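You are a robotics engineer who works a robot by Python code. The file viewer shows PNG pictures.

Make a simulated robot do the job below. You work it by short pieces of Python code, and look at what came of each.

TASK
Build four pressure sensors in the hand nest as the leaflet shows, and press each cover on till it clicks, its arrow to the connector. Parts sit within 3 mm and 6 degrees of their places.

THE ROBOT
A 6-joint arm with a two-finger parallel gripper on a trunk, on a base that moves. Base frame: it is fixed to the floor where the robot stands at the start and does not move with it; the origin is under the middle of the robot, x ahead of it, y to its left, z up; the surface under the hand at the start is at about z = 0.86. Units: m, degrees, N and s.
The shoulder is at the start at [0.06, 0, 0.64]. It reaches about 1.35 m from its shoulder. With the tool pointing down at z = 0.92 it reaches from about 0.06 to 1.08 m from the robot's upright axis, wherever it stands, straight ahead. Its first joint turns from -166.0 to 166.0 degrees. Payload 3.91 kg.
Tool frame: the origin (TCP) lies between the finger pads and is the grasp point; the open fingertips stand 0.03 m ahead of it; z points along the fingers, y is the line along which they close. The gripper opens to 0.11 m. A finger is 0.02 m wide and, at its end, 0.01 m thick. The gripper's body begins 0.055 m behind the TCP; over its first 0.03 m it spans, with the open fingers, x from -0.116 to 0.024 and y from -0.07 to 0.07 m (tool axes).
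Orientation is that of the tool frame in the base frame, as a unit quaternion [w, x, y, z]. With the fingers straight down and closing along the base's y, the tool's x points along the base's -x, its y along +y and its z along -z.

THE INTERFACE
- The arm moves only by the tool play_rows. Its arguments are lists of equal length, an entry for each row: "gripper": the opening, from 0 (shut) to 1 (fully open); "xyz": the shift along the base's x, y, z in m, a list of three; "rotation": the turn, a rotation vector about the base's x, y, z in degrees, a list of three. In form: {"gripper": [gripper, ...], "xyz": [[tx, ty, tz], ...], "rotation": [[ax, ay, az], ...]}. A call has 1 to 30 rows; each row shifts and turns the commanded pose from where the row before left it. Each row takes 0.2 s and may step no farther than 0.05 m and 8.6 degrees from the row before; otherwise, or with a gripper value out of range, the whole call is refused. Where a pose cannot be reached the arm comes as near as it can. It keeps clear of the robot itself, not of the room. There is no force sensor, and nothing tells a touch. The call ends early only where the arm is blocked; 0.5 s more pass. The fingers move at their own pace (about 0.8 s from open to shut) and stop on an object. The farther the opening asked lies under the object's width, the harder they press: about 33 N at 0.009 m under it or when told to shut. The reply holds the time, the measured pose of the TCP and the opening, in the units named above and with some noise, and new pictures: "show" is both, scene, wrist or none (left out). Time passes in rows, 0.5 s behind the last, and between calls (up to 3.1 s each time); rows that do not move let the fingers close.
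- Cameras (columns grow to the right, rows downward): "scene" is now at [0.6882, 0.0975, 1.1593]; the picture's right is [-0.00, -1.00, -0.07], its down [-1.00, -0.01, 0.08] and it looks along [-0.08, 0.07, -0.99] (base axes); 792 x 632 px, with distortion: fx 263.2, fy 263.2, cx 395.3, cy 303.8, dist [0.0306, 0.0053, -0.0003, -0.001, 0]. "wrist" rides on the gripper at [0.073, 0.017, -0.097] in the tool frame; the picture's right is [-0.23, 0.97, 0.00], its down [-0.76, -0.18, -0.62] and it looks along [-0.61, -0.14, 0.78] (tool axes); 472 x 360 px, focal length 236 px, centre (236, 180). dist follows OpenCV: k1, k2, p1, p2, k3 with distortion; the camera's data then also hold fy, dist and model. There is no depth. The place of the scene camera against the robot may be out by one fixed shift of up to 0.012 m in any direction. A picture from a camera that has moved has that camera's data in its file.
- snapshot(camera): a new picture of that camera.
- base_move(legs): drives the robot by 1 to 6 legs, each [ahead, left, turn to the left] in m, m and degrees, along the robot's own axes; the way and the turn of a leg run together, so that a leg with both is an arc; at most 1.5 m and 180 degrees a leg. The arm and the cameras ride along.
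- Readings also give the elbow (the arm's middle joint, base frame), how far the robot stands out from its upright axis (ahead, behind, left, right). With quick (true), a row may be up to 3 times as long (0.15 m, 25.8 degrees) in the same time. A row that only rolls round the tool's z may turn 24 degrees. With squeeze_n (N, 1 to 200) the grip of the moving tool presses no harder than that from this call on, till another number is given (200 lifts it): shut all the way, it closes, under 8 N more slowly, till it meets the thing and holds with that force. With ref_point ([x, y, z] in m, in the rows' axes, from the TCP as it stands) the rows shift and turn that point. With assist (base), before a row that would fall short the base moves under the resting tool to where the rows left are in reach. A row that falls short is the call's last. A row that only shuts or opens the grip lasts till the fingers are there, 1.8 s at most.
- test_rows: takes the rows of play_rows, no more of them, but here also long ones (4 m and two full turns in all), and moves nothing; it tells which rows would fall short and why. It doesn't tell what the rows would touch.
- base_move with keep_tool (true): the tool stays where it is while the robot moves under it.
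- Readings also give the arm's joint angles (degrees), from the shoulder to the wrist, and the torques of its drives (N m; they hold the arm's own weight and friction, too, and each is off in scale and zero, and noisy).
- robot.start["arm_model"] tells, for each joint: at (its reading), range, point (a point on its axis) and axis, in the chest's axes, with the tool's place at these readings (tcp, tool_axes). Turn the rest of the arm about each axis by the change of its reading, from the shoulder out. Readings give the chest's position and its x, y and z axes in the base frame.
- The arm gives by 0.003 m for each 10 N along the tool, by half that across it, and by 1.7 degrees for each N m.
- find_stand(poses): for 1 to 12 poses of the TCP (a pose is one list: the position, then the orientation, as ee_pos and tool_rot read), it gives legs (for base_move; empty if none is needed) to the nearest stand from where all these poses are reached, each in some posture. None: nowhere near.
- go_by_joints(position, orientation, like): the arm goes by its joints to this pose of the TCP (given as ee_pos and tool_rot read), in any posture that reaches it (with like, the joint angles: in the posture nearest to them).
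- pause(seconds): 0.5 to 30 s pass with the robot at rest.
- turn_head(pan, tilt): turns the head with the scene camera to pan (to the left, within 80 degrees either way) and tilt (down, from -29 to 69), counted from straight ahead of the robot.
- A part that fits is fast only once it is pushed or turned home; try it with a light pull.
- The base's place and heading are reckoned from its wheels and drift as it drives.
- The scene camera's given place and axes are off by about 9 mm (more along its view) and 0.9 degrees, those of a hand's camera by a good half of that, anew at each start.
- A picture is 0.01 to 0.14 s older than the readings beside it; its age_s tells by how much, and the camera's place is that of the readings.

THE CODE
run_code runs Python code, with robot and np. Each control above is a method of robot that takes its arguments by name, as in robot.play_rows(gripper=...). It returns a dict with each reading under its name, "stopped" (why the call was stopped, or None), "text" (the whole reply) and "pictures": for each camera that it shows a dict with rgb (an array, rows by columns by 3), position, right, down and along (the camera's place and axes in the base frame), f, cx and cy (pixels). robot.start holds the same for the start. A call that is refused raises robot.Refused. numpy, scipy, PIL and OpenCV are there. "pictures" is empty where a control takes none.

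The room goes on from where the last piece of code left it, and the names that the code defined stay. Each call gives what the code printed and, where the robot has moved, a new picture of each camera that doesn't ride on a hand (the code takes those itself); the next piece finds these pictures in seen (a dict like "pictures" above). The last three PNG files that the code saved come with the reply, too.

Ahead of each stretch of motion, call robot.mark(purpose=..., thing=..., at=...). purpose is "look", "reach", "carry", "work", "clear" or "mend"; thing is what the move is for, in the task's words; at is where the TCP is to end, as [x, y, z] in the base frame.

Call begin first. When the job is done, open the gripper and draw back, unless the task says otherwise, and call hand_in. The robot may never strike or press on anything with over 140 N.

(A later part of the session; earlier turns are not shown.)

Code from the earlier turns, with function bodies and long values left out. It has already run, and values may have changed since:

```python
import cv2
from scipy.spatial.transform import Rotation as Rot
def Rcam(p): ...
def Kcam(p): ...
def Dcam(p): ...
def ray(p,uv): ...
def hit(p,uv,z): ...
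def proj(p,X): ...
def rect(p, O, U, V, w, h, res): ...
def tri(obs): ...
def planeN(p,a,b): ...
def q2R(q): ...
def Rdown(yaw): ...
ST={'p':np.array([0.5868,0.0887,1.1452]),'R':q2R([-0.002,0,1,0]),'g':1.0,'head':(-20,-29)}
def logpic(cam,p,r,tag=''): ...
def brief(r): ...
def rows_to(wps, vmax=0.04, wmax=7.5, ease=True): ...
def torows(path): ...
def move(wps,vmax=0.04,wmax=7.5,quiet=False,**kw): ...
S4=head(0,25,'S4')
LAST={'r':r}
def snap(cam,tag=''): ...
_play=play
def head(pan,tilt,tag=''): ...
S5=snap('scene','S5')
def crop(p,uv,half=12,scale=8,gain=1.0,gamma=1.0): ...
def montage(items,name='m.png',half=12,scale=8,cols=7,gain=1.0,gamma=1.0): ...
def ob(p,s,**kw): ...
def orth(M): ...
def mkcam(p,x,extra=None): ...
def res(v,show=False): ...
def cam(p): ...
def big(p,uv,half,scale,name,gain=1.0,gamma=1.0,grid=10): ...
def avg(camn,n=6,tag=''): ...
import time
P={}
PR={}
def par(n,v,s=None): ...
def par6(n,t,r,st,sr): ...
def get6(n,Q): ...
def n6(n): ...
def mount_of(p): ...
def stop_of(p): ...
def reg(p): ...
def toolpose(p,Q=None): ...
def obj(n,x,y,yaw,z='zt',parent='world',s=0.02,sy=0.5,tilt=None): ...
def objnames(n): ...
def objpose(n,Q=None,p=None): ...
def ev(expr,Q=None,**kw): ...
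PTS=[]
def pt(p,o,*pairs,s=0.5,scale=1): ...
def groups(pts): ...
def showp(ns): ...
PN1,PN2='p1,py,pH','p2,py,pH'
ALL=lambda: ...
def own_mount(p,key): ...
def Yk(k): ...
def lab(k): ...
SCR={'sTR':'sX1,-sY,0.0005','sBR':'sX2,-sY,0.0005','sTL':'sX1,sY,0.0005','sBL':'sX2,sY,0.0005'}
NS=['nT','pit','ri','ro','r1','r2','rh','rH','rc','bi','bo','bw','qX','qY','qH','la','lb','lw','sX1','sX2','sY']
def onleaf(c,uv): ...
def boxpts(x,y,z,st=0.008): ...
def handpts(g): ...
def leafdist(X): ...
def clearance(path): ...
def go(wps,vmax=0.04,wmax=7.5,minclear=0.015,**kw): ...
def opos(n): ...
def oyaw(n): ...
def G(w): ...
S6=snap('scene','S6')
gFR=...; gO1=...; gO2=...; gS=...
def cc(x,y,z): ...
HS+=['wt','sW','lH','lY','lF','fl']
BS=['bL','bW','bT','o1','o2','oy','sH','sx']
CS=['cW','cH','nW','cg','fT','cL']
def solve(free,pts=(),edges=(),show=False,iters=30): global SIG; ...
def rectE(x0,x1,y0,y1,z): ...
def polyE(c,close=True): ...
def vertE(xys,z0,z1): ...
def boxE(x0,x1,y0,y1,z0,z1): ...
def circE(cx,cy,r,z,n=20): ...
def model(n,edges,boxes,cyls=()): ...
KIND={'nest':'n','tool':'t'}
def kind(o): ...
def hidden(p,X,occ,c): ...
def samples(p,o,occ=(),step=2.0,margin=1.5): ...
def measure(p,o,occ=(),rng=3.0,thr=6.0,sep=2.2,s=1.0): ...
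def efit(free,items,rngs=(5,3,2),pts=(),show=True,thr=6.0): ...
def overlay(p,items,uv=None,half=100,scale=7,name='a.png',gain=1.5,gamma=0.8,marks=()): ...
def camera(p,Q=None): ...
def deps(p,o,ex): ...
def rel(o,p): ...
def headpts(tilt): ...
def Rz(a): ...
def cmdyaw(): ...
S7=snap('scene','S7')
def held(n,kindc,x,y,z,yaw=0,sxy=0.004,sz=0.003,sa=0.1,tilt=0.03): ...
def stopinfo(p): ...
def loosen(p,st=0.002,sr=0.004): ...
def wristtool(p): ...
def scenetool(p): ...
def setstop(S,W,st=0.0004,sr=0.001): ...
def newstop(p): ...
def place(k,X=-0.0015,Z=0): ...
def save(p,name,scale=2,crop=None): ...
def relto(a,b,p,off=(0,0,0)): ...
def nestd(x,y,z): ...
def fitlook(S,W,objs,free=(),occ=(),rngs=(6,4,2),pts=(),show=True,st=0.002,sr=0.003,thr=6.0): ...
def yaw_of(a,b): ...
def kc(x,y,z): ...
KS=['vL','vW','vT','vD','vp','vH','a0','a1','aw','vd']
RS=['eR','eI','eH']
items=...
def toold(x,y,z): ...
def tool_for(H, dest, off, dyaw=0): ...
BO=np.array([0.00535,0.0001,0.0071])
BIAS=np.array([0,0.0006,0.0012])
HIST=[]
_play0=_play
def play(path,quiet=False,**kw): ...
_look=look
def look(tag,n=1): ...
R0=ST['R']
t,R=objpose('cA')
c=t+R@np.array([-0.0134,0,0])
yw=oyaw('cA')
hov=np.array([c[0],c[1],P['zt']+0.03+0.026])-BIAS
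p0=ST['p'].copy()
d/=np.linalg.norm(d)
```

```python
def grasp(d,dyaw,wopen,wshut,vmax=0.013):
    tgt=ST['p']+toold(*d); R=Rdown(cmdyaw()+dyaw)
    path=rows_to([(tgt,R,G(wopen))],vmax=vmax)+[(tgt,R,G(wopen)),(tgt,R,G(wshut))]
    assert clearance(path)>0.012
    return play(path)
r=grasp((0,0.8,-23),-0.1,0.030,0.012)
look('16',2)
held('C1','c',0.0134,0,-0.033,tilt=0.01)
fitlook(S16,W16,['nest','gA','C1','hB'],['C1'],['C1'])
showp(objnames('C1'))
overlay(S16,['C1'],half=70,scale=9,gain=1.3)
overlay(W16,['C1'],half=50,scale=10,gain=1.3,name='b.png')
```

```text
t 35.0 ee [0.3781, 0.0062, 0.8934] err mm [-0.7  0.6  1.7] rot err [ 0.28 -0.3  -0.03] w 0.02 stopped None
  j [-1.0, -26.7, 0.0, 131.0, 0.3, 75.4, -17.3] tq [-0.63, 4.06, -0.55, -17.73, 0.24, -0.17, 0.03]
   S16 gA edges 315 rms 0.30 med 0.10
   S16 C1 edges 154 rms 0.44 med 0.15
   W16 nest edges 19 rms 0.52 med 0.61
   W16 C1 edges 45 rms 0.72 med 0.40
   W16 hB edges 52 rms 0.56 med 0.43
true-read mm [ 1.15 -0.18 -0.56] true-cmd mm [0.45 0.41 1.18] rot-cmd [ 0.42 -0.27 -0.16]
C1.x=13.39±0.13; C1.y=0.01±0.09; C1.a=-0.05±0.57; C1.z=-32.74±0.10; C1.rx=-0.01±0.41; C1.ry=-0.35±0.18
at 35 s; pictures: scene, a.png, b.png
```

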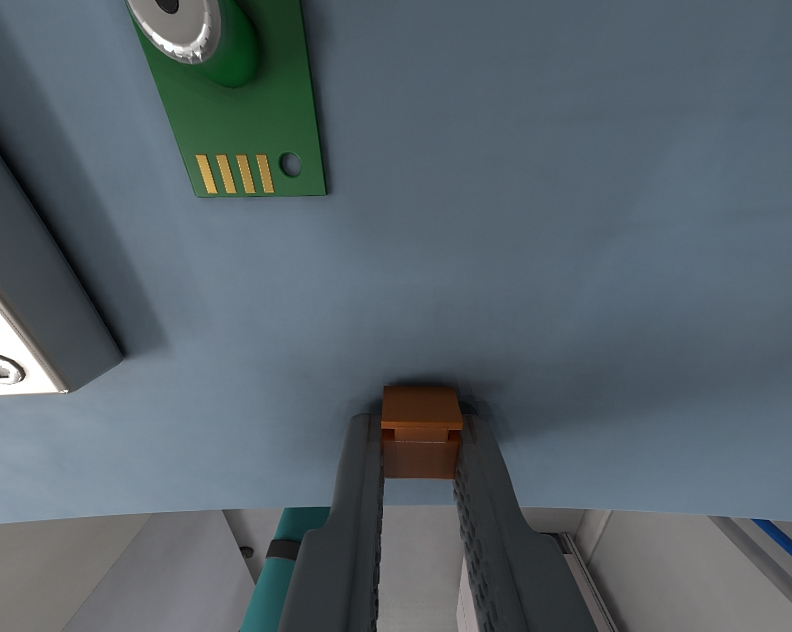

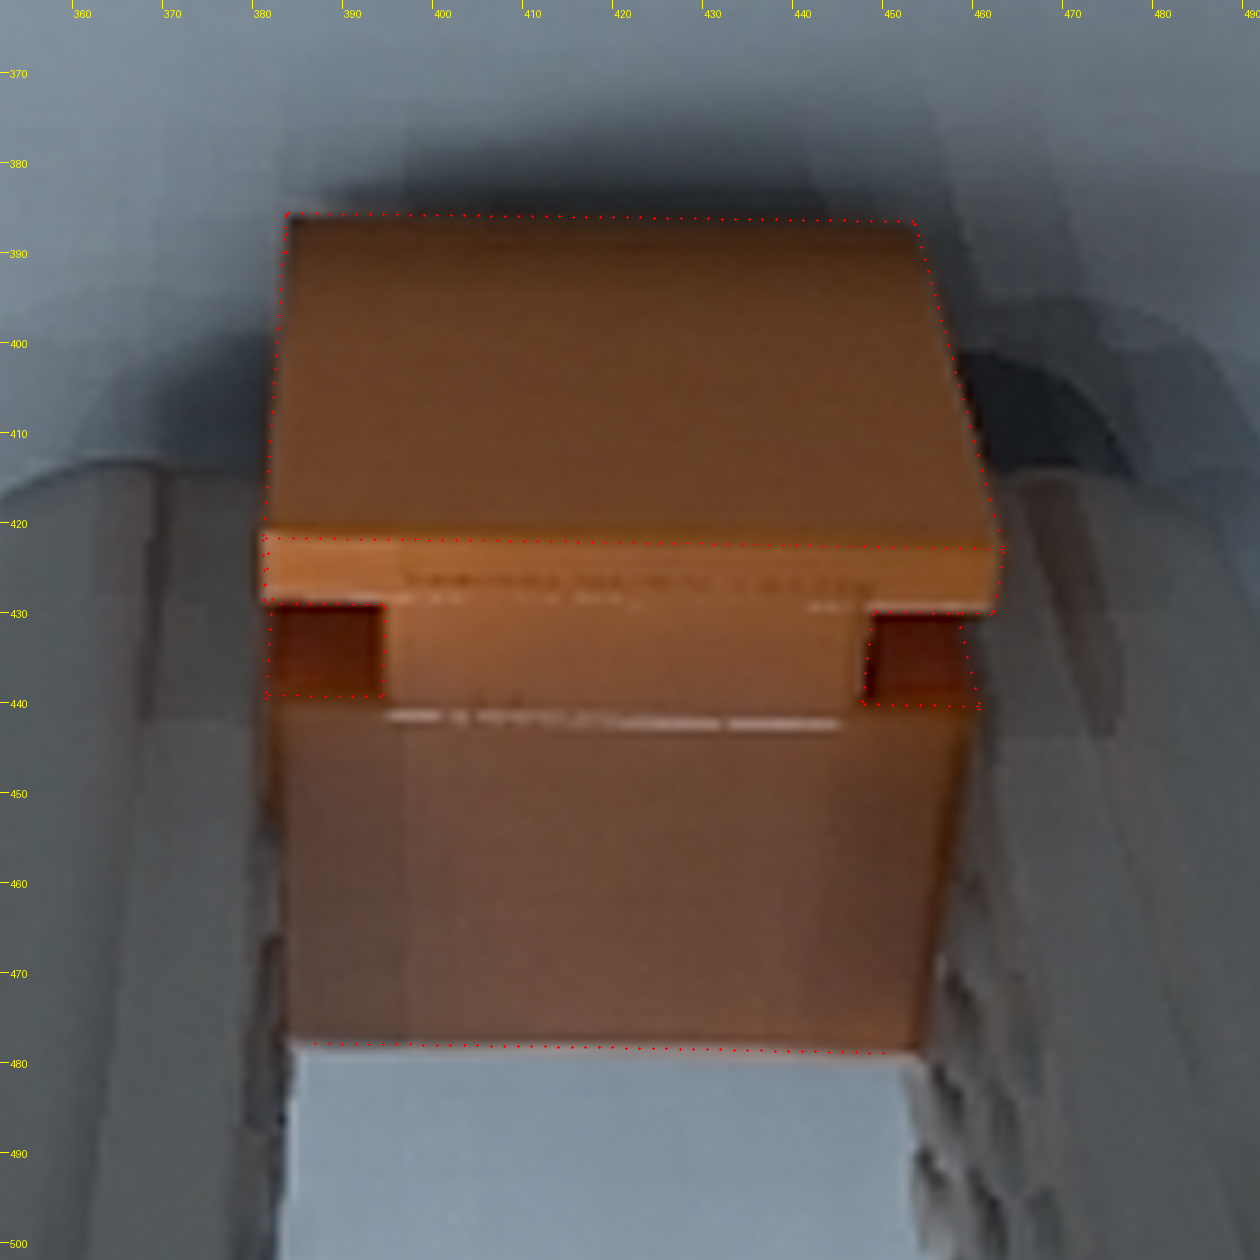

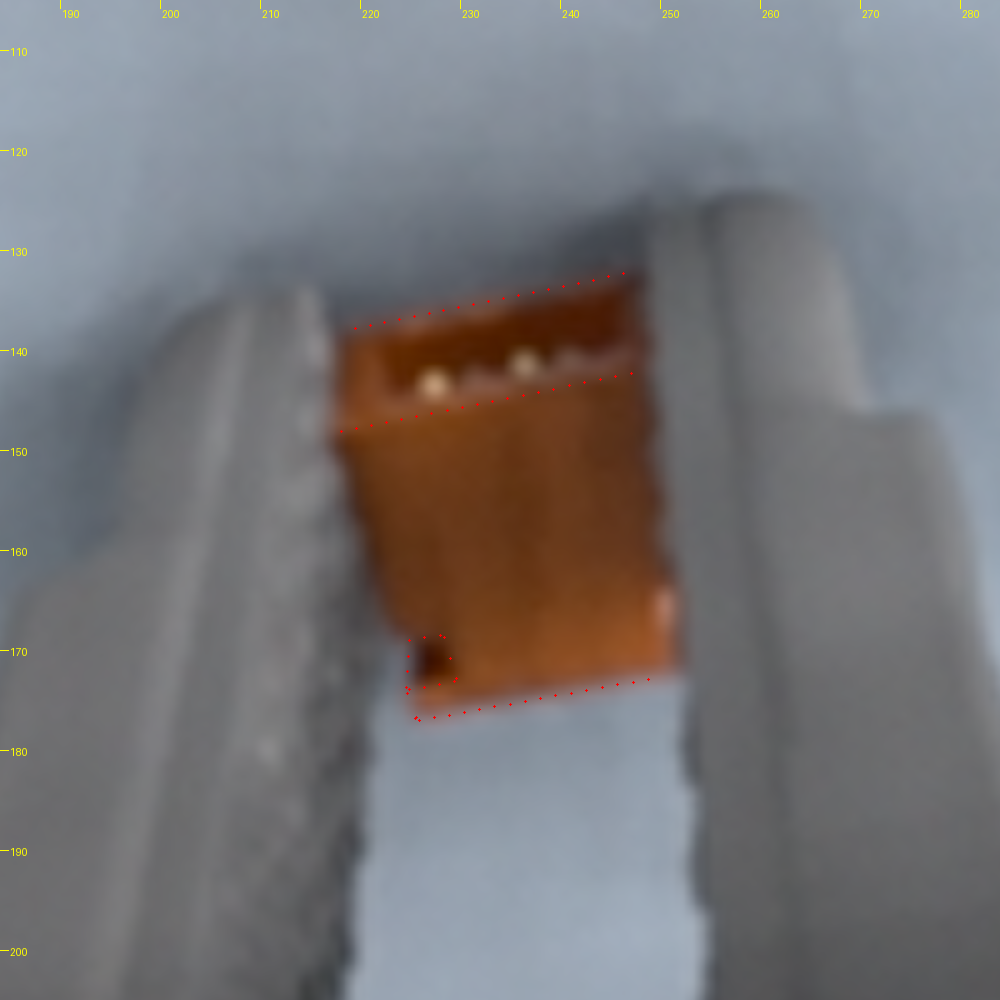

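```python
AM=robot.start['arm_model']; JI=[0,1,3,4,5,6]; CH=np.array([0.06,0,0.64])
def fk(q):
    R=np.eye(3); t=np.zeros(3)
    for i,a in zip(JI,q):
        ax=np.array(AM['axis'][i]); ax/=np.linalg.norm(ax); Ri=cv2.Rodrigues(ax*np.radians(a-AM['at'][i]))[0]; pi=np.array(AM['point'][i])
        t=t+R@(pi-Ri@pi); R=R@Ri
    return CH+t+R@np.array(AM['tcp']), R@orth(np.array(AM['tool_axes']).T)
def jac(q):
    p,R=fk(q); J=np.zeros((6,6))
    for i in range(6):
        d=np.zeros(6); d[i]=0.01; p2,R2=fk(q+d); J[:3,i]=(p2-p)/0.01; J[3:,i]=Rot.from_matrix(R2@R.T).as_rotvec()/0.01
    return J
def ik(p,R,q):
    q=np.array(q,float)
    for _ in range(30):
        a,B=fk(q); e=np.r_[p-a,Rot.from_matrix(R@B.T).as_rotvec()]
        if np.abs(e).max()<1e-7: break
        dq=np.linalg.solve(jac(q),e); q=q+dq*min(1,20/np.abs(dq).max())
    return q
prev=None
for S in (S4,S5,S6,S7,S8,S9,S10,S11,S12,S13,S14,S15,S16):
    qr=S['j'][JI]; qc=ik(S['cmd_p'],S['cmd_R'].as_matrix(),qr); qt=ik(*toolpose(S),qr)
    print(S['tag'].ljust(4),'err',np.round(qt-qc,2),' read-true',np.round(qr-qt,2),' dq',None if prev is None else np.round(qc-prev,2)); prev=qc
print(np.round(jac(qc)[:3]*1000,1))
```

```text
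S4   err [-0.13  0.08 -0.08 -0.02 -0.08  0.1 ]  read-true [-0.05 -0.63  0.14 -0.03  0.1   0.08]  dq None
S5   err [ 0.08 -0.03 -0.07  0.36  0.   -0.1 ]  read-true [ 0.   -0.49 -0.01  0.07  0.25  0.03]  dq [ 13.84 -15.13  24.03  -0.07  -9.13 -43.85]
S6   err [-0.05  0.02 -0.08  0.06  0.17  0.1 ]  read-true [-0.01 -0.68  0.15  0.06  0.17  0.02]  dq [-2.760e+00  5.740e+00  7.350e+00  1.000e-02 -1.308e+01 -6.400e+00]
S7   err [ 0.11 -0.11 -0.04  0.48  0.07 -0.05]  read-true [ 0.03 -0.69  0.19 -0.06  0.23  0.11]  dq [ 0.1   0.64  2.62 -0.   -3.26 -0.24]
S8   err [-0.16 -0.11  0.02 -0.2  -0.12 -0.  ]  read-true [-0.36 -0.5   0.05 -0.11  0.26  0.43]  dq [-56.04   3.2   -5.82   0.13   2.57  75.23]
S9   err [-0.12 -0.08 -0.13 -0.16  0.07  0.19]  read-true [-0.42 -0.46  0.02 -0.15  0.19  0.45]  dq [-0.08  0.24  1.38  0.   -1.62  0.38]
S10  err [-0.17  0.02 -0.23 -0.13  0.08  0.08]  read-true [-0.24 -0.6   0.23 -0.07  0.09  0.35]  dq [ 3.770e+00  1.194e+01 -1.352e+01 -1.000e-02  1.580e+00 -9.578e+01]
S11  err [ 0.02  0.06 -0.19  0.2   0.04 -0.04]  read-true [-0.22 -0.66  0.28 -0.11  0.07  0.26]  dq [ 0.09  0.62  2.71  0.   -3.33  0.3 ]
S12  err [ 0.08 -0.05 -0.06  0.09 -0.   -0.36]  read-true [-0.35 -0.53  0.03 -0.    0.1   0.38]  dq [ -3.43 -12.53   8.61   0.     3.91   4.8 ]
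S13  err [-0.    0.13 -0.21  0.09  0.16  0.18]  read-true [-0.29 -0.54  0.1  -0.    0.06  0.26]  dq [-0.08  0.24  0.98  0.   -1.22  0.57]
S14  err [-0.07  0.09 -0.29  0.05  0.27  0.22]  read-true [-0.36 -0.5   0.12  0.04  0.11  0.35]  dq [ 0.03  0.1   0.66  0.   -0.76 -0.03]
S15  err [ 0.24 -0.06 -0.08  0.32 -0.12 -0.06]  read-true [-0.02 -0.53  0.06 -0.    0.27 -0.02]  dq [ 53.17 -17.13  12.65  -0.13   4.52  37.95]
S16  err [ 0.19 -0.08 -0.07  0.43 -0.12 -0.14]  read-true [-0.14 -0.57 -0.05 -0.11  0.45  0.12]  dq [-0.14  0.37  2.21  0.   -2.58  0.24]
[[ 0.1  4.4 -5.3 -0.1 -3.6  0. ]
 [-5.6  0.1 -0.1  3.5 -0.1 -0. ]
 [-0.  -5.6 -9.4  0.   0.  -0. ]]
at 35 s; pictures: none, as the robot has not moved
```

```python
CO=np.array([-P['hL']/2+P['wt']/2,0,P['tH']])
def carry(hov,yw,zc=0.945,lift=0.02,drop=0.008,via=(),wmax=8.4):
    p0=ST['p'].copy(); g=ST['g']; y0=cmdyaw()
    pts=[np.array(v[:2]) for v in via]
    d0=(pts[0] if pts else hov[:2])-p0[:2]; d0/=np.linalg.norm(d0); d1=hov[:2]-(pts[-1] if pts else p0[:2]); d1/=np.linalg.norm(d1)
    w=[(p0+[0,0,lift],ST['R'],g,0.022),([*(p0[:2]+0.025*d0),zc],ST['R'],g)]+[([v[0],v[1],v[2]],Rdown(v[3]),g) for v in via]+[([*(hov[:2]-0.02*d1),max(zc,hov[2]+drop)],Rdown(yw),g),(hov+[0,0,drop],Rdown(yw),g,0.02),(hov,Rdown(yw),g,0.008)]
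    return go(w,wmax=wmax)
PR['C1.a']=(0,0.003); P['C1.a']=0; PR['C1.rx']=(0,0.004)
fin,yw=tool_for('C1','h1',CO); BIAS=np.array([0,0.0005,0.001])
robot.mark(purpose="carry",thing="connector into housing 1",at=list(fin))
r=carry(fin+[0,0,0.017]-BIAS,yw,zc=0.942)
look('17',2)
fitlook(S17,W17,['nest','h1','C1','g1'],['C1','h1','g1'],['h1','C1','g1'])
showp(objnames('C1')+objnames('h1')+objnames('g1')); print(relto('C1','h1',S17,CO))
overlay(S17,[('C1',['h1']),('h1',['C1','nest','g1']),('g1',['h1','C1'])],uv=(420,335),half=150,scale=5,gain=1.6)
overlay(W17,[('C1',['h1']),('h1',['C1','nest','g1']),('nest',['h1','C1'])],uv=(240,160),half=70,scale=10,gain=1.6,name='b.png')
```

```text
rows 14 leaflet clearance 0.116
t 38.8 ee [0.2951, 0.3783, 0.9328] err mm [0.  0.9 3.2] rot err [ 0.04 -0.23 -0.11] w 0.02 stopped None
  j [-58.4, -14.0, 0.0, 118.0, -0.2, 75.7, 38.7] tq [-1.14, -10.39, -0.76, -16.9, 0.04, -0.04, 0.02]
   S17 nest edges 421 rms 0.23 med 0.15
   S17 h1 edges 579 rms 0.44 med 0.28
   S17 C1 edges 186 rms 0.28 med 0.10
   S17 g1 edges 321 rms 0.50 med 0.20
   W17 nest edges 282 rms 0.39 med 0.21
   W17 h1 edges 28 rms 0.94 med 0.12
   W17 C1 edges 47 rms 0.50 med 0.42
   W17 g1 edges 16 rms 1.28 med 1.24
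true-read mm [ 0.11  0.93 -1.18] true-cmd mm [0.14 1.79 1.98] rot-cmd [ 0.06 -0.14 -0.25]
C1.x=13.47±0.12; C1.y=0.02±0.05; C1.a=-0.04±0.16; C1.z=-32.65±0.09; C1.rx=-0.08±0.18; C1.ry=0.05±0.17; h1.x=-1.52±0.07; h1.y=120.40±0.06; h1.a=-0.09±0.06; h1.z=0.86±0.12; g1.x=6.42±0.03; g1.y=0.57±0.04; g1.a=-0.08±0.11; g1.z=9.06±0.12
(array([ 0.56,  1.4 , 17.69]), array([-0.07, -0.1 , -0.32]))
at 39 s; pictures: scene, a.png, b.png
```

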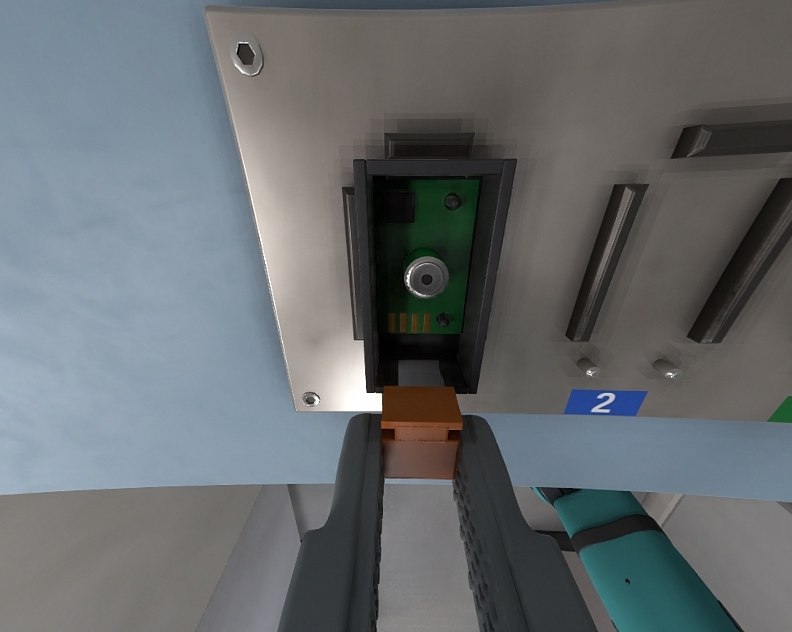

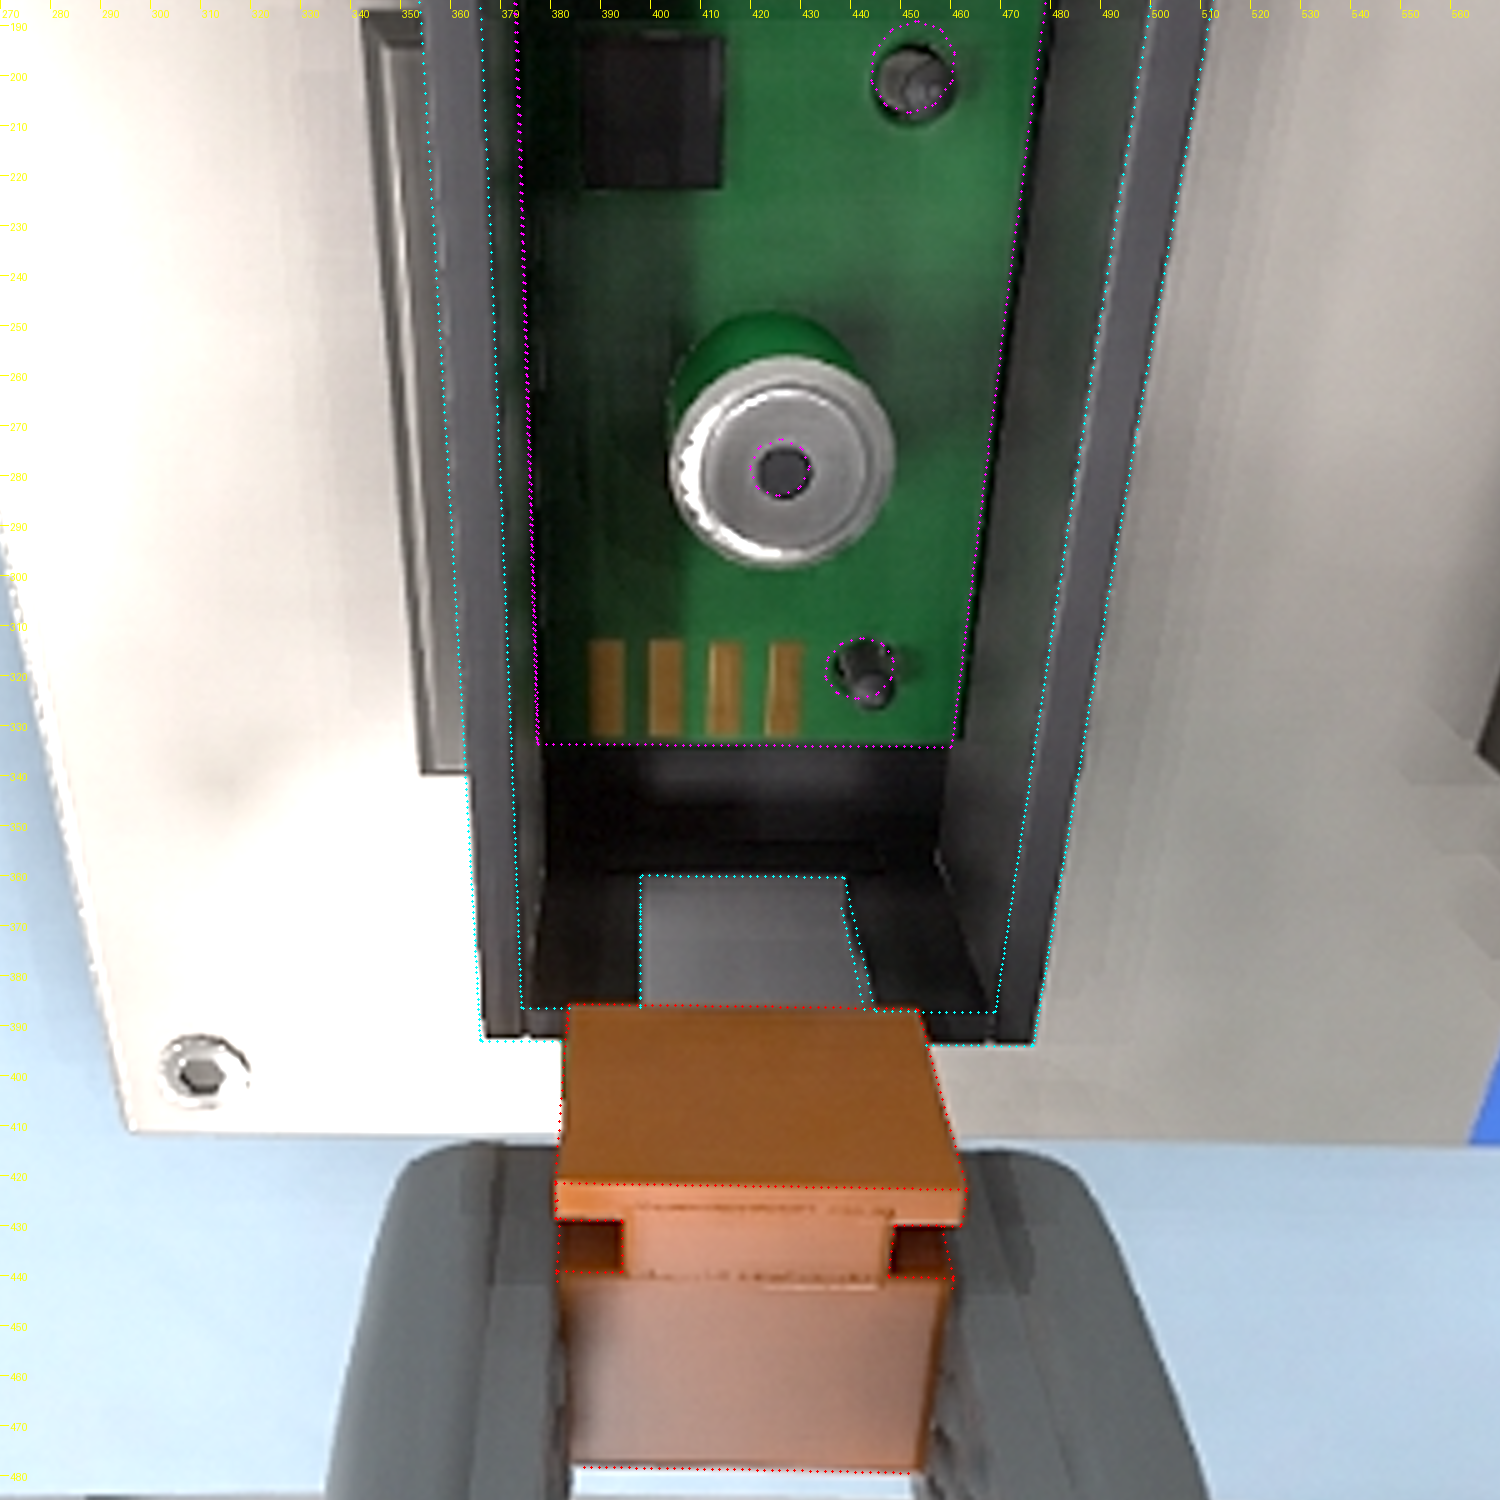

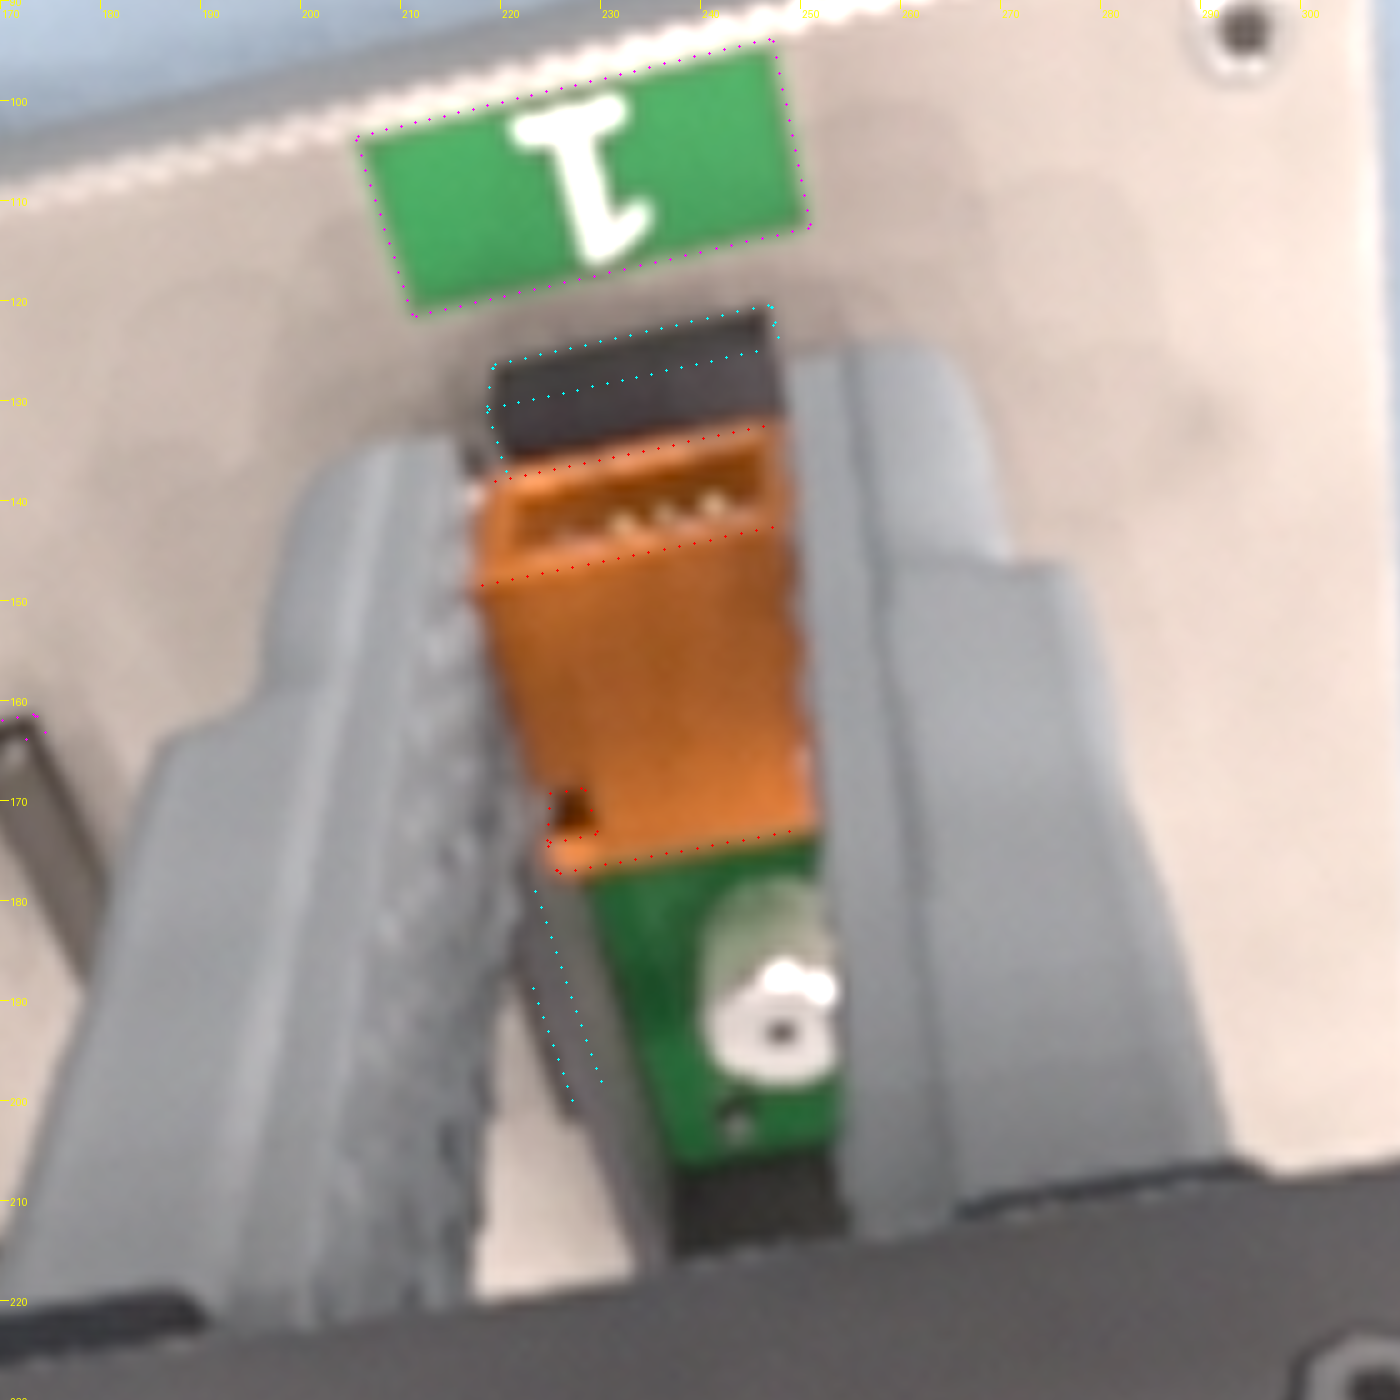

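```python
par('hz',0.0006,0.002)
def hcopy(n,k,x,y,a):
    KIND[n]='h'; obj(n,x/1000,y/1000,a,z='hz',parent='nest',s=0.003,sy=0.03)
hcopy('h1a',1,-1.51,120.22,-0.4); hcopy('h1b',1,-1.47,120.49,-0.6); hcopy('h1c',1,-1.7,120.65,-0.13)
x,y,a=P['h1.x'],P['h1.y'],P['h1.a']; del P['h1.z']; hcopy('h1',1,x*1e3,y*1e3,np.degrees(a))
obj('g1',BO[0],BO[1],0,z=(0.0074,0.001),parent='h1',s=0.001,sy=0.02)
pt(S17,'g1',gO1,(452.5,201.7),gO2,(443,318.7),gS,(426.7,279.3),gFR,(460.3,334.2),s=0.4); pt(W17,'g1',gS,(248,193),s=0.5)
pt(S17,'h1',PN1,(454.6,202.3),PN2,(444.3,323),s=0.7)
pt(S17,'nest',SCR['sBL'],(310.5,399.5),SCR['sTL'],(246.7,55.5),s=1)
items=[(it[0],'h1a',['h1a']) if it[1]=='h1' else ((it[0],it[1],['h1a']) if len(it)>2 and it[2]==['h1'] else it) for it in items]
for S,W,objs,occ in [(S11,W11,['nest','h1a','kB','rA','G1'],['h1a','G1']),(S12,W12,['nest','h1a','G1'],['h1a','G1','nest']),(S13,W13,['nest','h1b'],['h1b','G1','nest']),(S14,W14,['nest','h1c'],['h1c','G1','nest']),(S15,W15,['gA','cA'],[]),(S16,W16,['gA','C1'],['C1']),(S17,W17,['nest','h1','C1'],['h1','C1','g1','nest'])]:
    items+=[(p,o,occ) for p in (S,W) for o in objs]
t=time.time()
EDG=efit(ALL(),items,rngs=(2,1.5),pts=PTS,show=False); print(time.time()-t)
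showp(['zt','fw','fz','fy','wx','wy','hz']+HS); showp(BS+['oR']); showp(CS); showp(KS+RS); showp(NS)
for k in ('mS_0_25','mW'): showp(n6(k))
for o in ('nest','h1a','h1b','h1c','h1','g1','C1','G1','H1'): showp(objnames(o))
CO=np.array([-P['hL']/2+P['wt']/2,0,P['tH']]); print(relto('C1','h1',S17,CO)); stopinfo(S17)
solve(['nest.x'],[a for a in PTS if a[0]['tag'] in('S17','W17')],[e for e in EDG if e[0]['tag'] in('S17','W17')],show=True)
```

```text
22.62426495552063
zt=859.81±0.50; fw=9.75±0.02; fz=30.09±0.48; fy=0.81±0.03; wx=-0.33±0.03; wy=3.74±0.02; hz=0.75±0.04; hL=66.63±0.05; hW=35.72±0.03; hH=21.05±0.03; tL=12.60±0.04; tW=21.04±0.08; tH=7.03±0.04; p1=23.92±0.13; p2=-12.54±0.18; py=-7.23±0.10; pH=11.51±0.24; wt=2.73±0.01; sW=14.99±0.05; lH=7.10±0.30; lY=11.13±0.23; lF=-18.87±0.27; fl=3.57±0.30
bL=47.85±0.06; bW=27.92±0.05; bT=1.19±0.03; o1=18.52±0.08; o2=-17.96±0.06; oy=-7.30±0.04; sH=13.26±0.05; sx=0.08±0.05; oR=2.23±0.03
cW=21.04±0.04; cH=13.02±0.04; nW=14.03±0.10; cg=3.85±0.05; fT=2.57±0.04; cL=15.88±0.05
vL=66.68±0.10; vW=36.21±0.06; vT=2.73±0.04; vD=4.45±0.12; vp=5.50±0.11; vH=13.26±0.07; a0=-27.77±0.17; a1=-14.21±0.07; aw=6.78±0.12; vd=2.05±0.09; eR=10.00±0.03; eI=6.39±0.03; eH=11.00±0.14
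nT=13.48±0.10; pit=79.99±0.04; ri=18.42±0.03; ro=24.47±0.03; r1=26.00±0.10; r2=-25.81±0.12; rh=4.21±0.12; rH=5.79±0.22; rc=1.54±0.15; bi=32.15±0.11; bo=38.99±0.11; bw=12.00±0.04; qX=-38.51±0.17; qY=14.23±0.14; qH=6.20±0.17; la=-52.17±0.12; lb=-66.07±0.12; lw=14.91±0.03; sX1=55.10±0.15; sX2=-58.62±0.26; sY=165.99±0.13
mS_0_25.t0=-0.08±0.06; mS_0_25.t1=-3.30±0.05; mS_0_25.t2=-0.81±0.48; mS_0_25.r0=-0.24±0.02; mS_0_25.r1=-0.09±0.02; mS_0_25.r2=-0.11±0.02
mW.t0=-0.84±0.13; mW.t1=1.24±0.08; mW.t2=-1.17±0.49; mW.r0=0.13±0.04; mW.r1=0.08±0.03; mW.r2=-0.12±0.03
nest.x=380.73±0.15; nest.y=280.81±0.13; nest.a=20.16±0.03
h1a.x=-1.55±0.11; h1a.y=120.19±0.08; h1a.a=-0.32±0.05
h1b.x=-1.55±0.13; h1b.y=120.41±0.09; h1b.a=-0.55±0.09
h1c.x=-1.75±0.12; h1c.y=120.61±0.09; h1c.a=-0.19±0.09
h1.x=-1.53±0.12; h1.y=120.36±0.08; h1.a=-0.10±0.05
g1.x=5.46±0.12; g1.y=0.09±0.08; g1.a=0.05±0.22; g1.z=7.26±0.27
C1.x=13.33±0.12; C1.y=-0.01±0.05; C1.a=-0.03±0.15; C1.z=-32.83±0.49; C1.rx=-0.07±0.16; C1.ry=-0.02±0.15
G1.x=0.48±0.14; G1.y=-0.03±0.04; G1.a=-89.70±0.18; G1.z=-34.29±0.49; G1.rx=0.02±0.26; G1.ry=-0.01±0.17
H1.x=0.34±0.07; H1.y=0.02±0.03; H1.a=0.17±0.04; H1.z=-39.26±0.48; H1.rx=-0.28±0.08; H1.ry=0.29±0.04
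(array([ 0.51,  1.4 , 17.77]), array([-0.06, -0.19, -0.3 ]))
true-read mm [ 0.07  0.95 -1.17] true-cmd mm [0.09 1.81 2.  ] rot-cmd [ 0.07 -0.16 -0.25]
S17 g1 [[-0.0, 0.0], [-0.6, -0.1], [0.2, 0.2], [0.2, -0.2]]
W17 g1 [[0.2, 0.3]]
S17 h1 [[0.2, 0.4], [-0.5, 0.1]]
S17 nest [[-0.3, 0.2], [-1.2, -1.2]]
   S17 nest edges 422 rms 0.18 med 0.10
   S17 h1 edges 578 rms 0.38 med 0.25
   S17 C1 edges 189 rms 0.29 med 0.15
   W17 nest edges 284 rms 0.34 med 0.24
   W17 h1 edges 23 rms 0.43 med 0.12
   W17 C1 edges 47 rms 0.49 med 0.50
at 39 s; pictures: none, as the robot has not moved
```

```python
def nudge(dx,dy,dz,dyaw=0,n=1):
    p0=ST['p'].copy(); R=Rdown(cmdyaw()+dyaw) if dyaw else ST['R']
    return play([(p0+nestd(dx,dy,dz*(k+1)/n),R,ST['g']) for k in range(n)])
def check(tag,H,h,off,extra=(),n=1,freeH=True,rngs=(4,2)):
    S,W=look(tag,n)
    fitlook(S,W,['nest',h,H],([H] if freeH else [])+[h],[h,H,'nest']+list(extra),rngs=rngs,show=False)
    showp(objnames(H)+objnames(h)); e=relto(H,h,S,off); print('REL',e); return S,W,e
r=nudge(-0.5,-1.4,-2.5,0.3)
S,W,e=check('18','C1','h1',CO,['g1'])
```

```text
t 39.4 ee [0.2946, 0.3772, 0.9293] err mm [-0.5  1.2  2.2] rot err [ 0.02 -0.11 -0.05] w 0.02 stopped None
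  j [-58.2, -14.1, 0.0, 118.4, -0.1, 75.5, 38.0] tq [-0.67, -9.19, -0.77, -17.42, 0.06, -0.27, -0.06]
true-read mm [ 0.67 -0.32 -0.95] true-cmd mm [0.18 0.92 1.22] rot-cmd [ 0.04 -0.09 -0.09]
C1.x=13.33±0.11; C1.y=-0.03±0.05; C1.a=-0.03±0.16; C1.z=-32.83±0.09; C1.rx=-0.09±0.17; C1.ry=0.20±0.17; h1.x=-1.58±0.07; h1.y=120.33±0.05; h1.a=-0.11±0.05
REL (array([-0.21, -0.77, 14.47]), array([-0.09,  0.1 ,  0.17]))
at 39 s; pictures: scene
```

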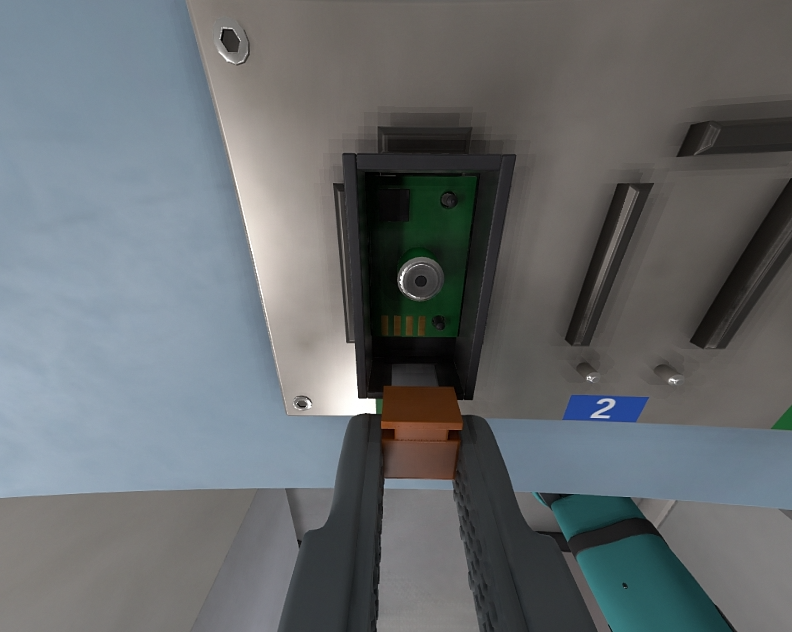

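```python
r=nudge(0.2,0.75,0,-0.1)
S,W,e=check('19','C1','h1',CO,['g1'])
```

```text
t 39.8 ee [0.2946, 0.3771, 0.9293] err mm [-0.4  0.4  2.2] rot err [ 0.02 -0.11  0.05] w 0.02 stopped None
  j [-58.2, -14.1, 0.0, 118.4, -0.1, 75.5, 38.0] tq [-1.25, -8.45, -0.75, -17.91, 0.19, -0.28, -0.01]
true-read mm [ 0.64 -0.27 -0.95] true-cmd mm [0.22 0.1  1.21] rot-cmd [ 0.02 -0.09  0.02]
C1.x=13.32±0.11; C1.y=-0.03±0.05; C1.a=-0.03±0.16; C1.z=-32.83±0.09; C1.rx=-0.08±0.17; C1.ry=0.20±0.17; h1.x=-1.61±0.07; h1.y=120.32±0.05; h1.a=-0.11±0.05
REL (array([-0.24, -0.79, 14.47]), array([-0.09,  0.11,  0.18]))
at 40 s; pictures: scene
```

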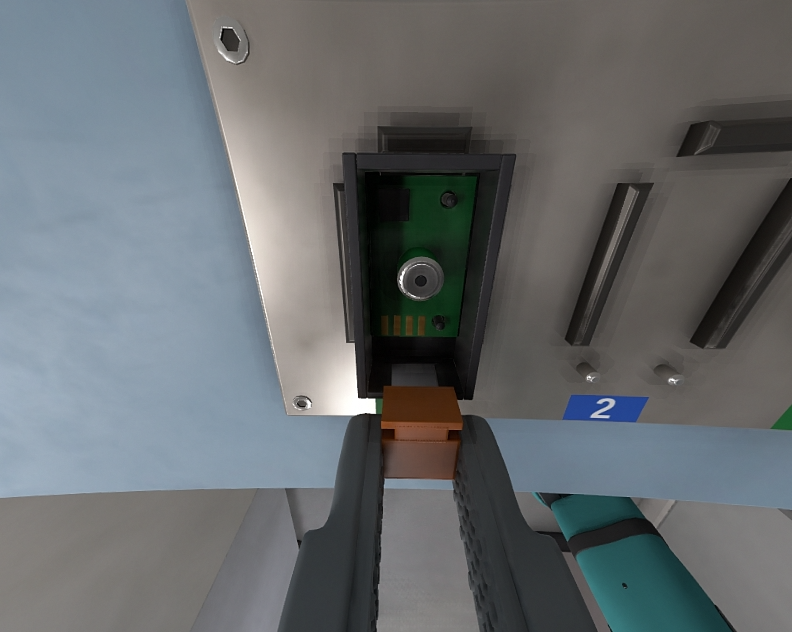

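```python
r=nudge(0,0.1,-3,0,n=3)
S,W,e=check('20','C1','h1',CO,['g1'])
```

```text
t 40.9 ee [0.2947, 0.3779, 0.9265] err mm [-0.3  1.1  2.4] rot err [ 0.02 -0.11  0.05] w 0.02 stopped None
  j [-58.4, -14.0, 0.0, 118.7, -0.2, 75.1, 38.1] tq [-1.21, -9.08, -0.97, -17.26, 0.01, -0.17, -0.05]
true-read mm [-0.36 -0.22 -1.27] true-cmd mm [-0.64  0.86  1.09] rot-cmd [ 0.03 -0.11  0.02]
C1.x=13.34±0.11; C1.y=-0.04±0.05; C1.a=-0.03±0.16; C1.z=-32.82±0.09; C1.rx=-0.10±0.17; C1.ry=0.19±0.17; h1.x=-1.75±0.07; h1.y=120.37±0.05; h1.a=-0.09±0.05
REL (array([-0.62,  0.26, 11.37]), array([-0.11,  0.07,  0.16]))
at 41 s; pictures: scene
```

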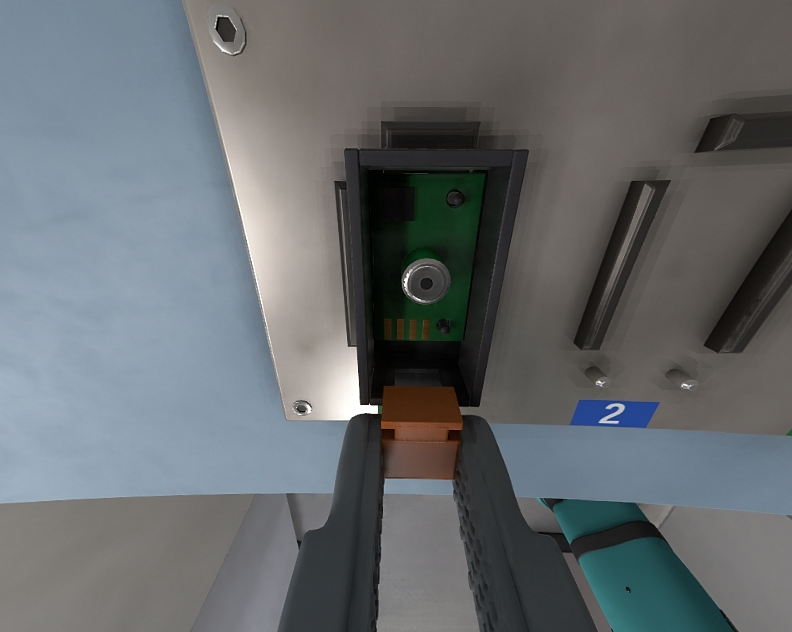

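```python
robot.mark(purpose="work",thing="connector into the slot of housing 1",at=list(ST['p']+nestd(0.4,-0.1,-13)))
r=nudge(0.4,-0.1,-13.2,0,n=4)
S,W,e=check('21','C1','h1',CO,['g1'])
save(W,'w.png',3)
```

```text
t 41.9 ee [0.2944, 0.3777, 0.9161] err mm [-1.   0.8  5.2] rot err [ 0.17 -0.32  0.05] w 0.02 stopped None
  j [-58.3, -13.8, 0.0, 119.7, -0.2, 73.8, 38.1] tq [-1.07, -5.87, -0.53, -13.97, 0.15, -0.03, -0.04]
true-read mm [ 0.61 -0.1  -1.58] true-cmd mm [-0.38  0.73  3.58] rot-cmd [ 0.11 -0.26  0.05]
C1.x=13.40±0.11; C1.y=-0.04±0.05; C1.a=-0.04±0.16; C1.z=-32.81±0.09; C1.rx=-0.12±0.17; C1.ry=0.19±0.16; h1.x=-1.68±0.06; h1.y=120.44±0.05; h1.a=0.07±0.05
REL (array([ 0.07, -0.  ,  0.71]), array([-0.11, -0.09,  0.02]))
at 42 s; pictures: scene, w.png
```

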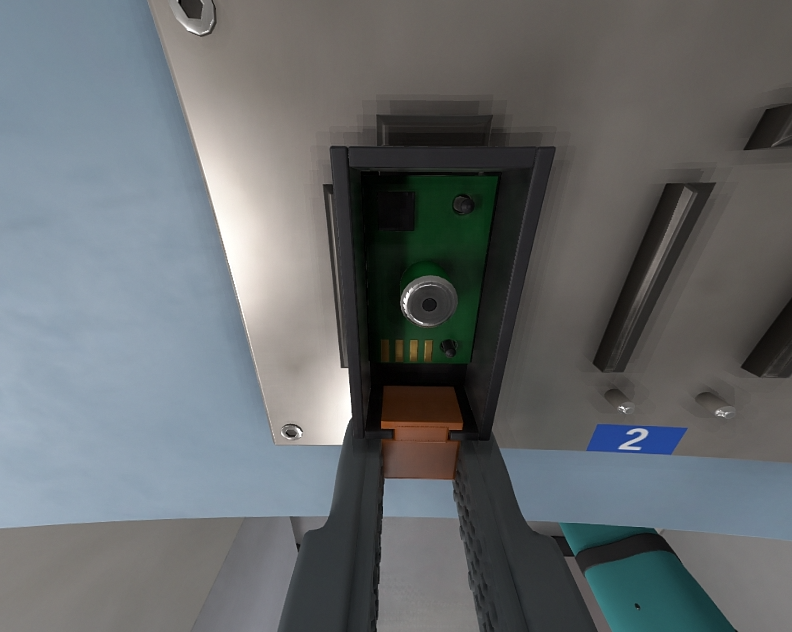

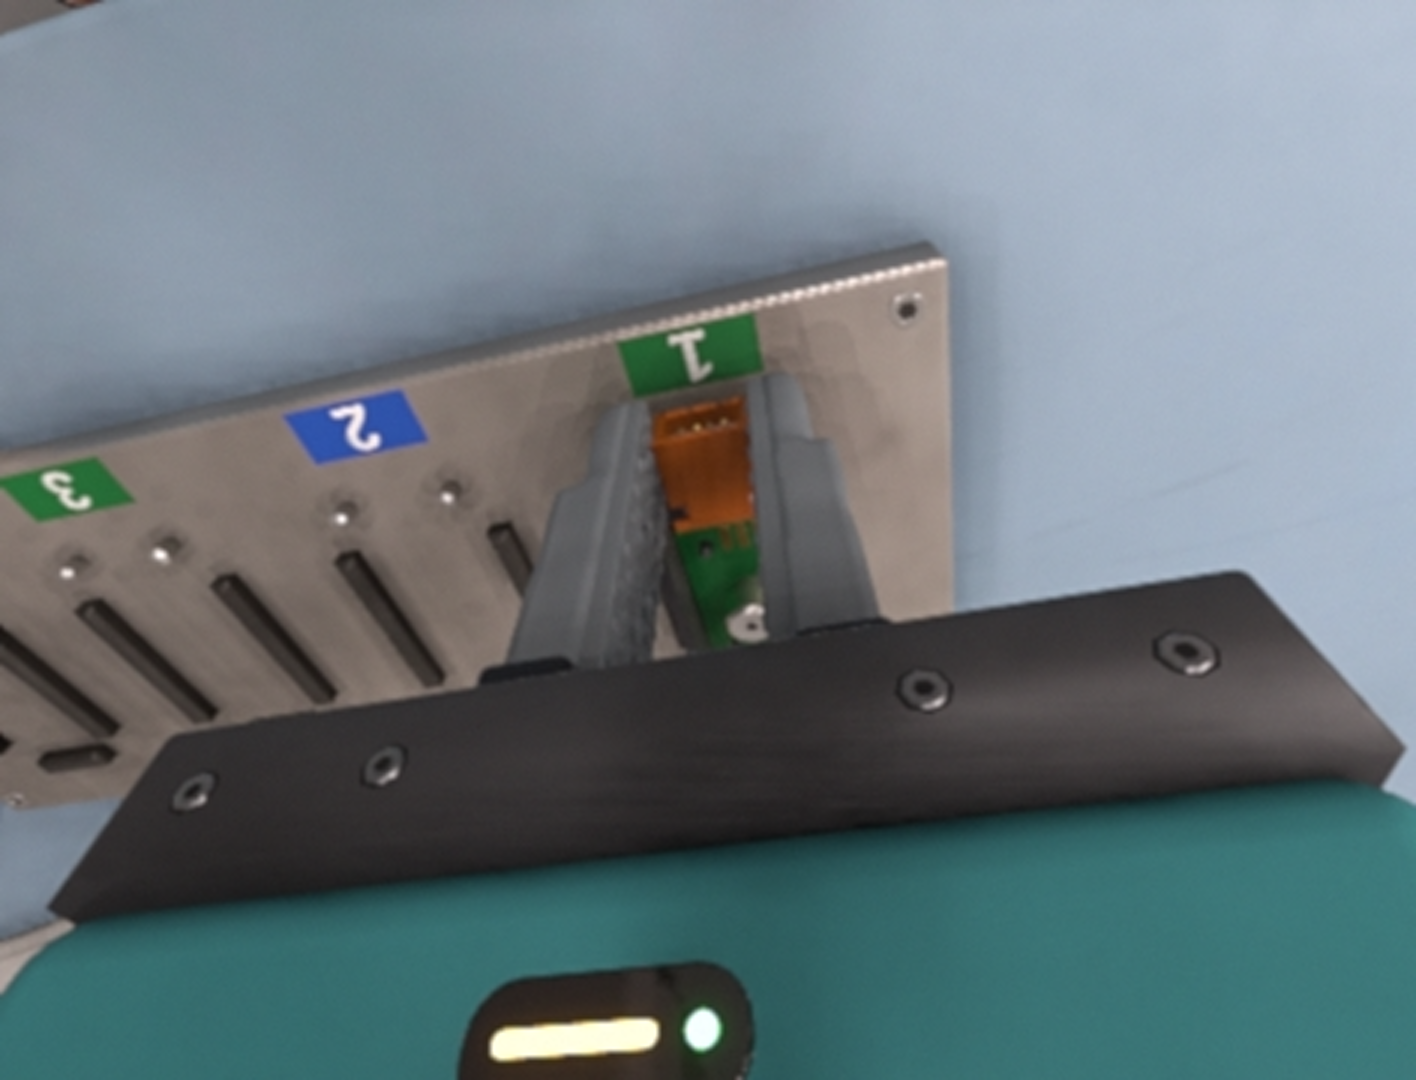

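```python
KIND['c1']='c'; obj('c1',CO[0],0,0,z=(CO[2]+0.0006,0.001),parent='h1',s=0.001,sy=0.02)
def release(wopen,up=0.02,unload=0.0,thing=''):
    p0=ST['p']+[0,0,unload]; R0=ST['R']
    robot.mark(purpose="clear",thing=thing,at=list(p0+[0,0,up]))
    return play([(p0,R0,G(wopen)),(p0,R0,G(wopen)),(p0+[0,0,0.005],R0,G(wopen)),(p0+[0,0,up],R0,G(wopen))],quiet=True)
def reach(hov,yw,w,zc=0.95,drop=0.012,via=(),wmax=8.4,fr=0.85):
    p0=ST['p'].copy(); y0=cmdyaw(); y0+=360*np.round((CUR['yaw']-y0)/360)
    pts=[np.array(v[:2]) for v in via]
    d0=(pts[0] if pts else hov[:2])-p0[:2]; d0/=np.linalg.norm(d0); d1=hov[:2]-(pts[-1] if pts else p0[:2]); d1/=np.linalg.norm(d1)
    a=np.array([*(p0[:2]+0.01*d0),max(zc,p0[2])]); b=np.array([*(hov[:2]-0.02*d1),max(zc,hov[2]+drop)])
    ya=y0+np.clip(yw-y0,-4,4); yb=yw+np.clip(y0-yw,-5,5)
    w_=[(a,Rdown(ya),ST['g'])]+[(v[:3],Rdown(v[3]),G(w)) for v in via]
    if not via: w_.append(((a+b)/2,Rdown((ya+yb)/2),G(w)))
    w_+=[(b,Rdown(yb),G(w)),(hov+[0,0,drop],Rdown(yw),G(w),0.025),(hov,Rdown(yw),G(w),0.012)]
    r=go(w_,wmax=wmax); CUR['yaw']=yw; return r
CUR={'yaw':20}
release(0.027,up=0.02,unload=0.0015,thing="connector in housing 1")
s=opos('rA'); BIAS=np.array([0.0001,0.0008,0.0012])
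robot.mark(purpose="reach",thing="red seal",at=[s[0],s[1],P['zt']+0.0348])
r=reach(np.array([s[0],s[1],P['zt']+0.03+0.024])-BIAS,110,0.032)
look('22')
fitlook(S22,W22,['nest','kB','rA'],['rA'],['h1'],st=0.001,sr=0.002); print(rel('rA',S22))
save(W22,'w.png',2)
```

```text
rows 14 leaflet clearance 0.135
t 46.4 ee [0.4422, 0.5343, 0.9136] err mm [-0.4  3.   1. ] rot err [ 0.32  0.06 -0.05] w 0.0317 stopped None
  j [-54.4, 6.4, 0.0, 99.2, 0.0, 74.1, -55.5] tq [-1.59, -30.9, -1.08, -16.88, 0.34, -0.17, -0.07]
   S22 nest edges 129 rms 0.22 med 0.09
   S22 kB edges 172 rms 0.58 med 0.25
   S22 rA edges 104 rms 0.37 med 0.13
   W22 kB edges 216 rms 0.34 med 0.20
   W22 rA edges 57 rms 0.52 med 0.40
true-read mm [ 0.97 -1.14 -0.11] true-cmd mm [0.54 1.91 0.88] rot-cmd [ 0.19 -0.02 -0.14]
(array([ -1.13,   0.86, -53.68]), array([-1.0000e-01,  1.9000e-01, -1.0684e+02]))
at 46 s; pictures: scene, w.png
```

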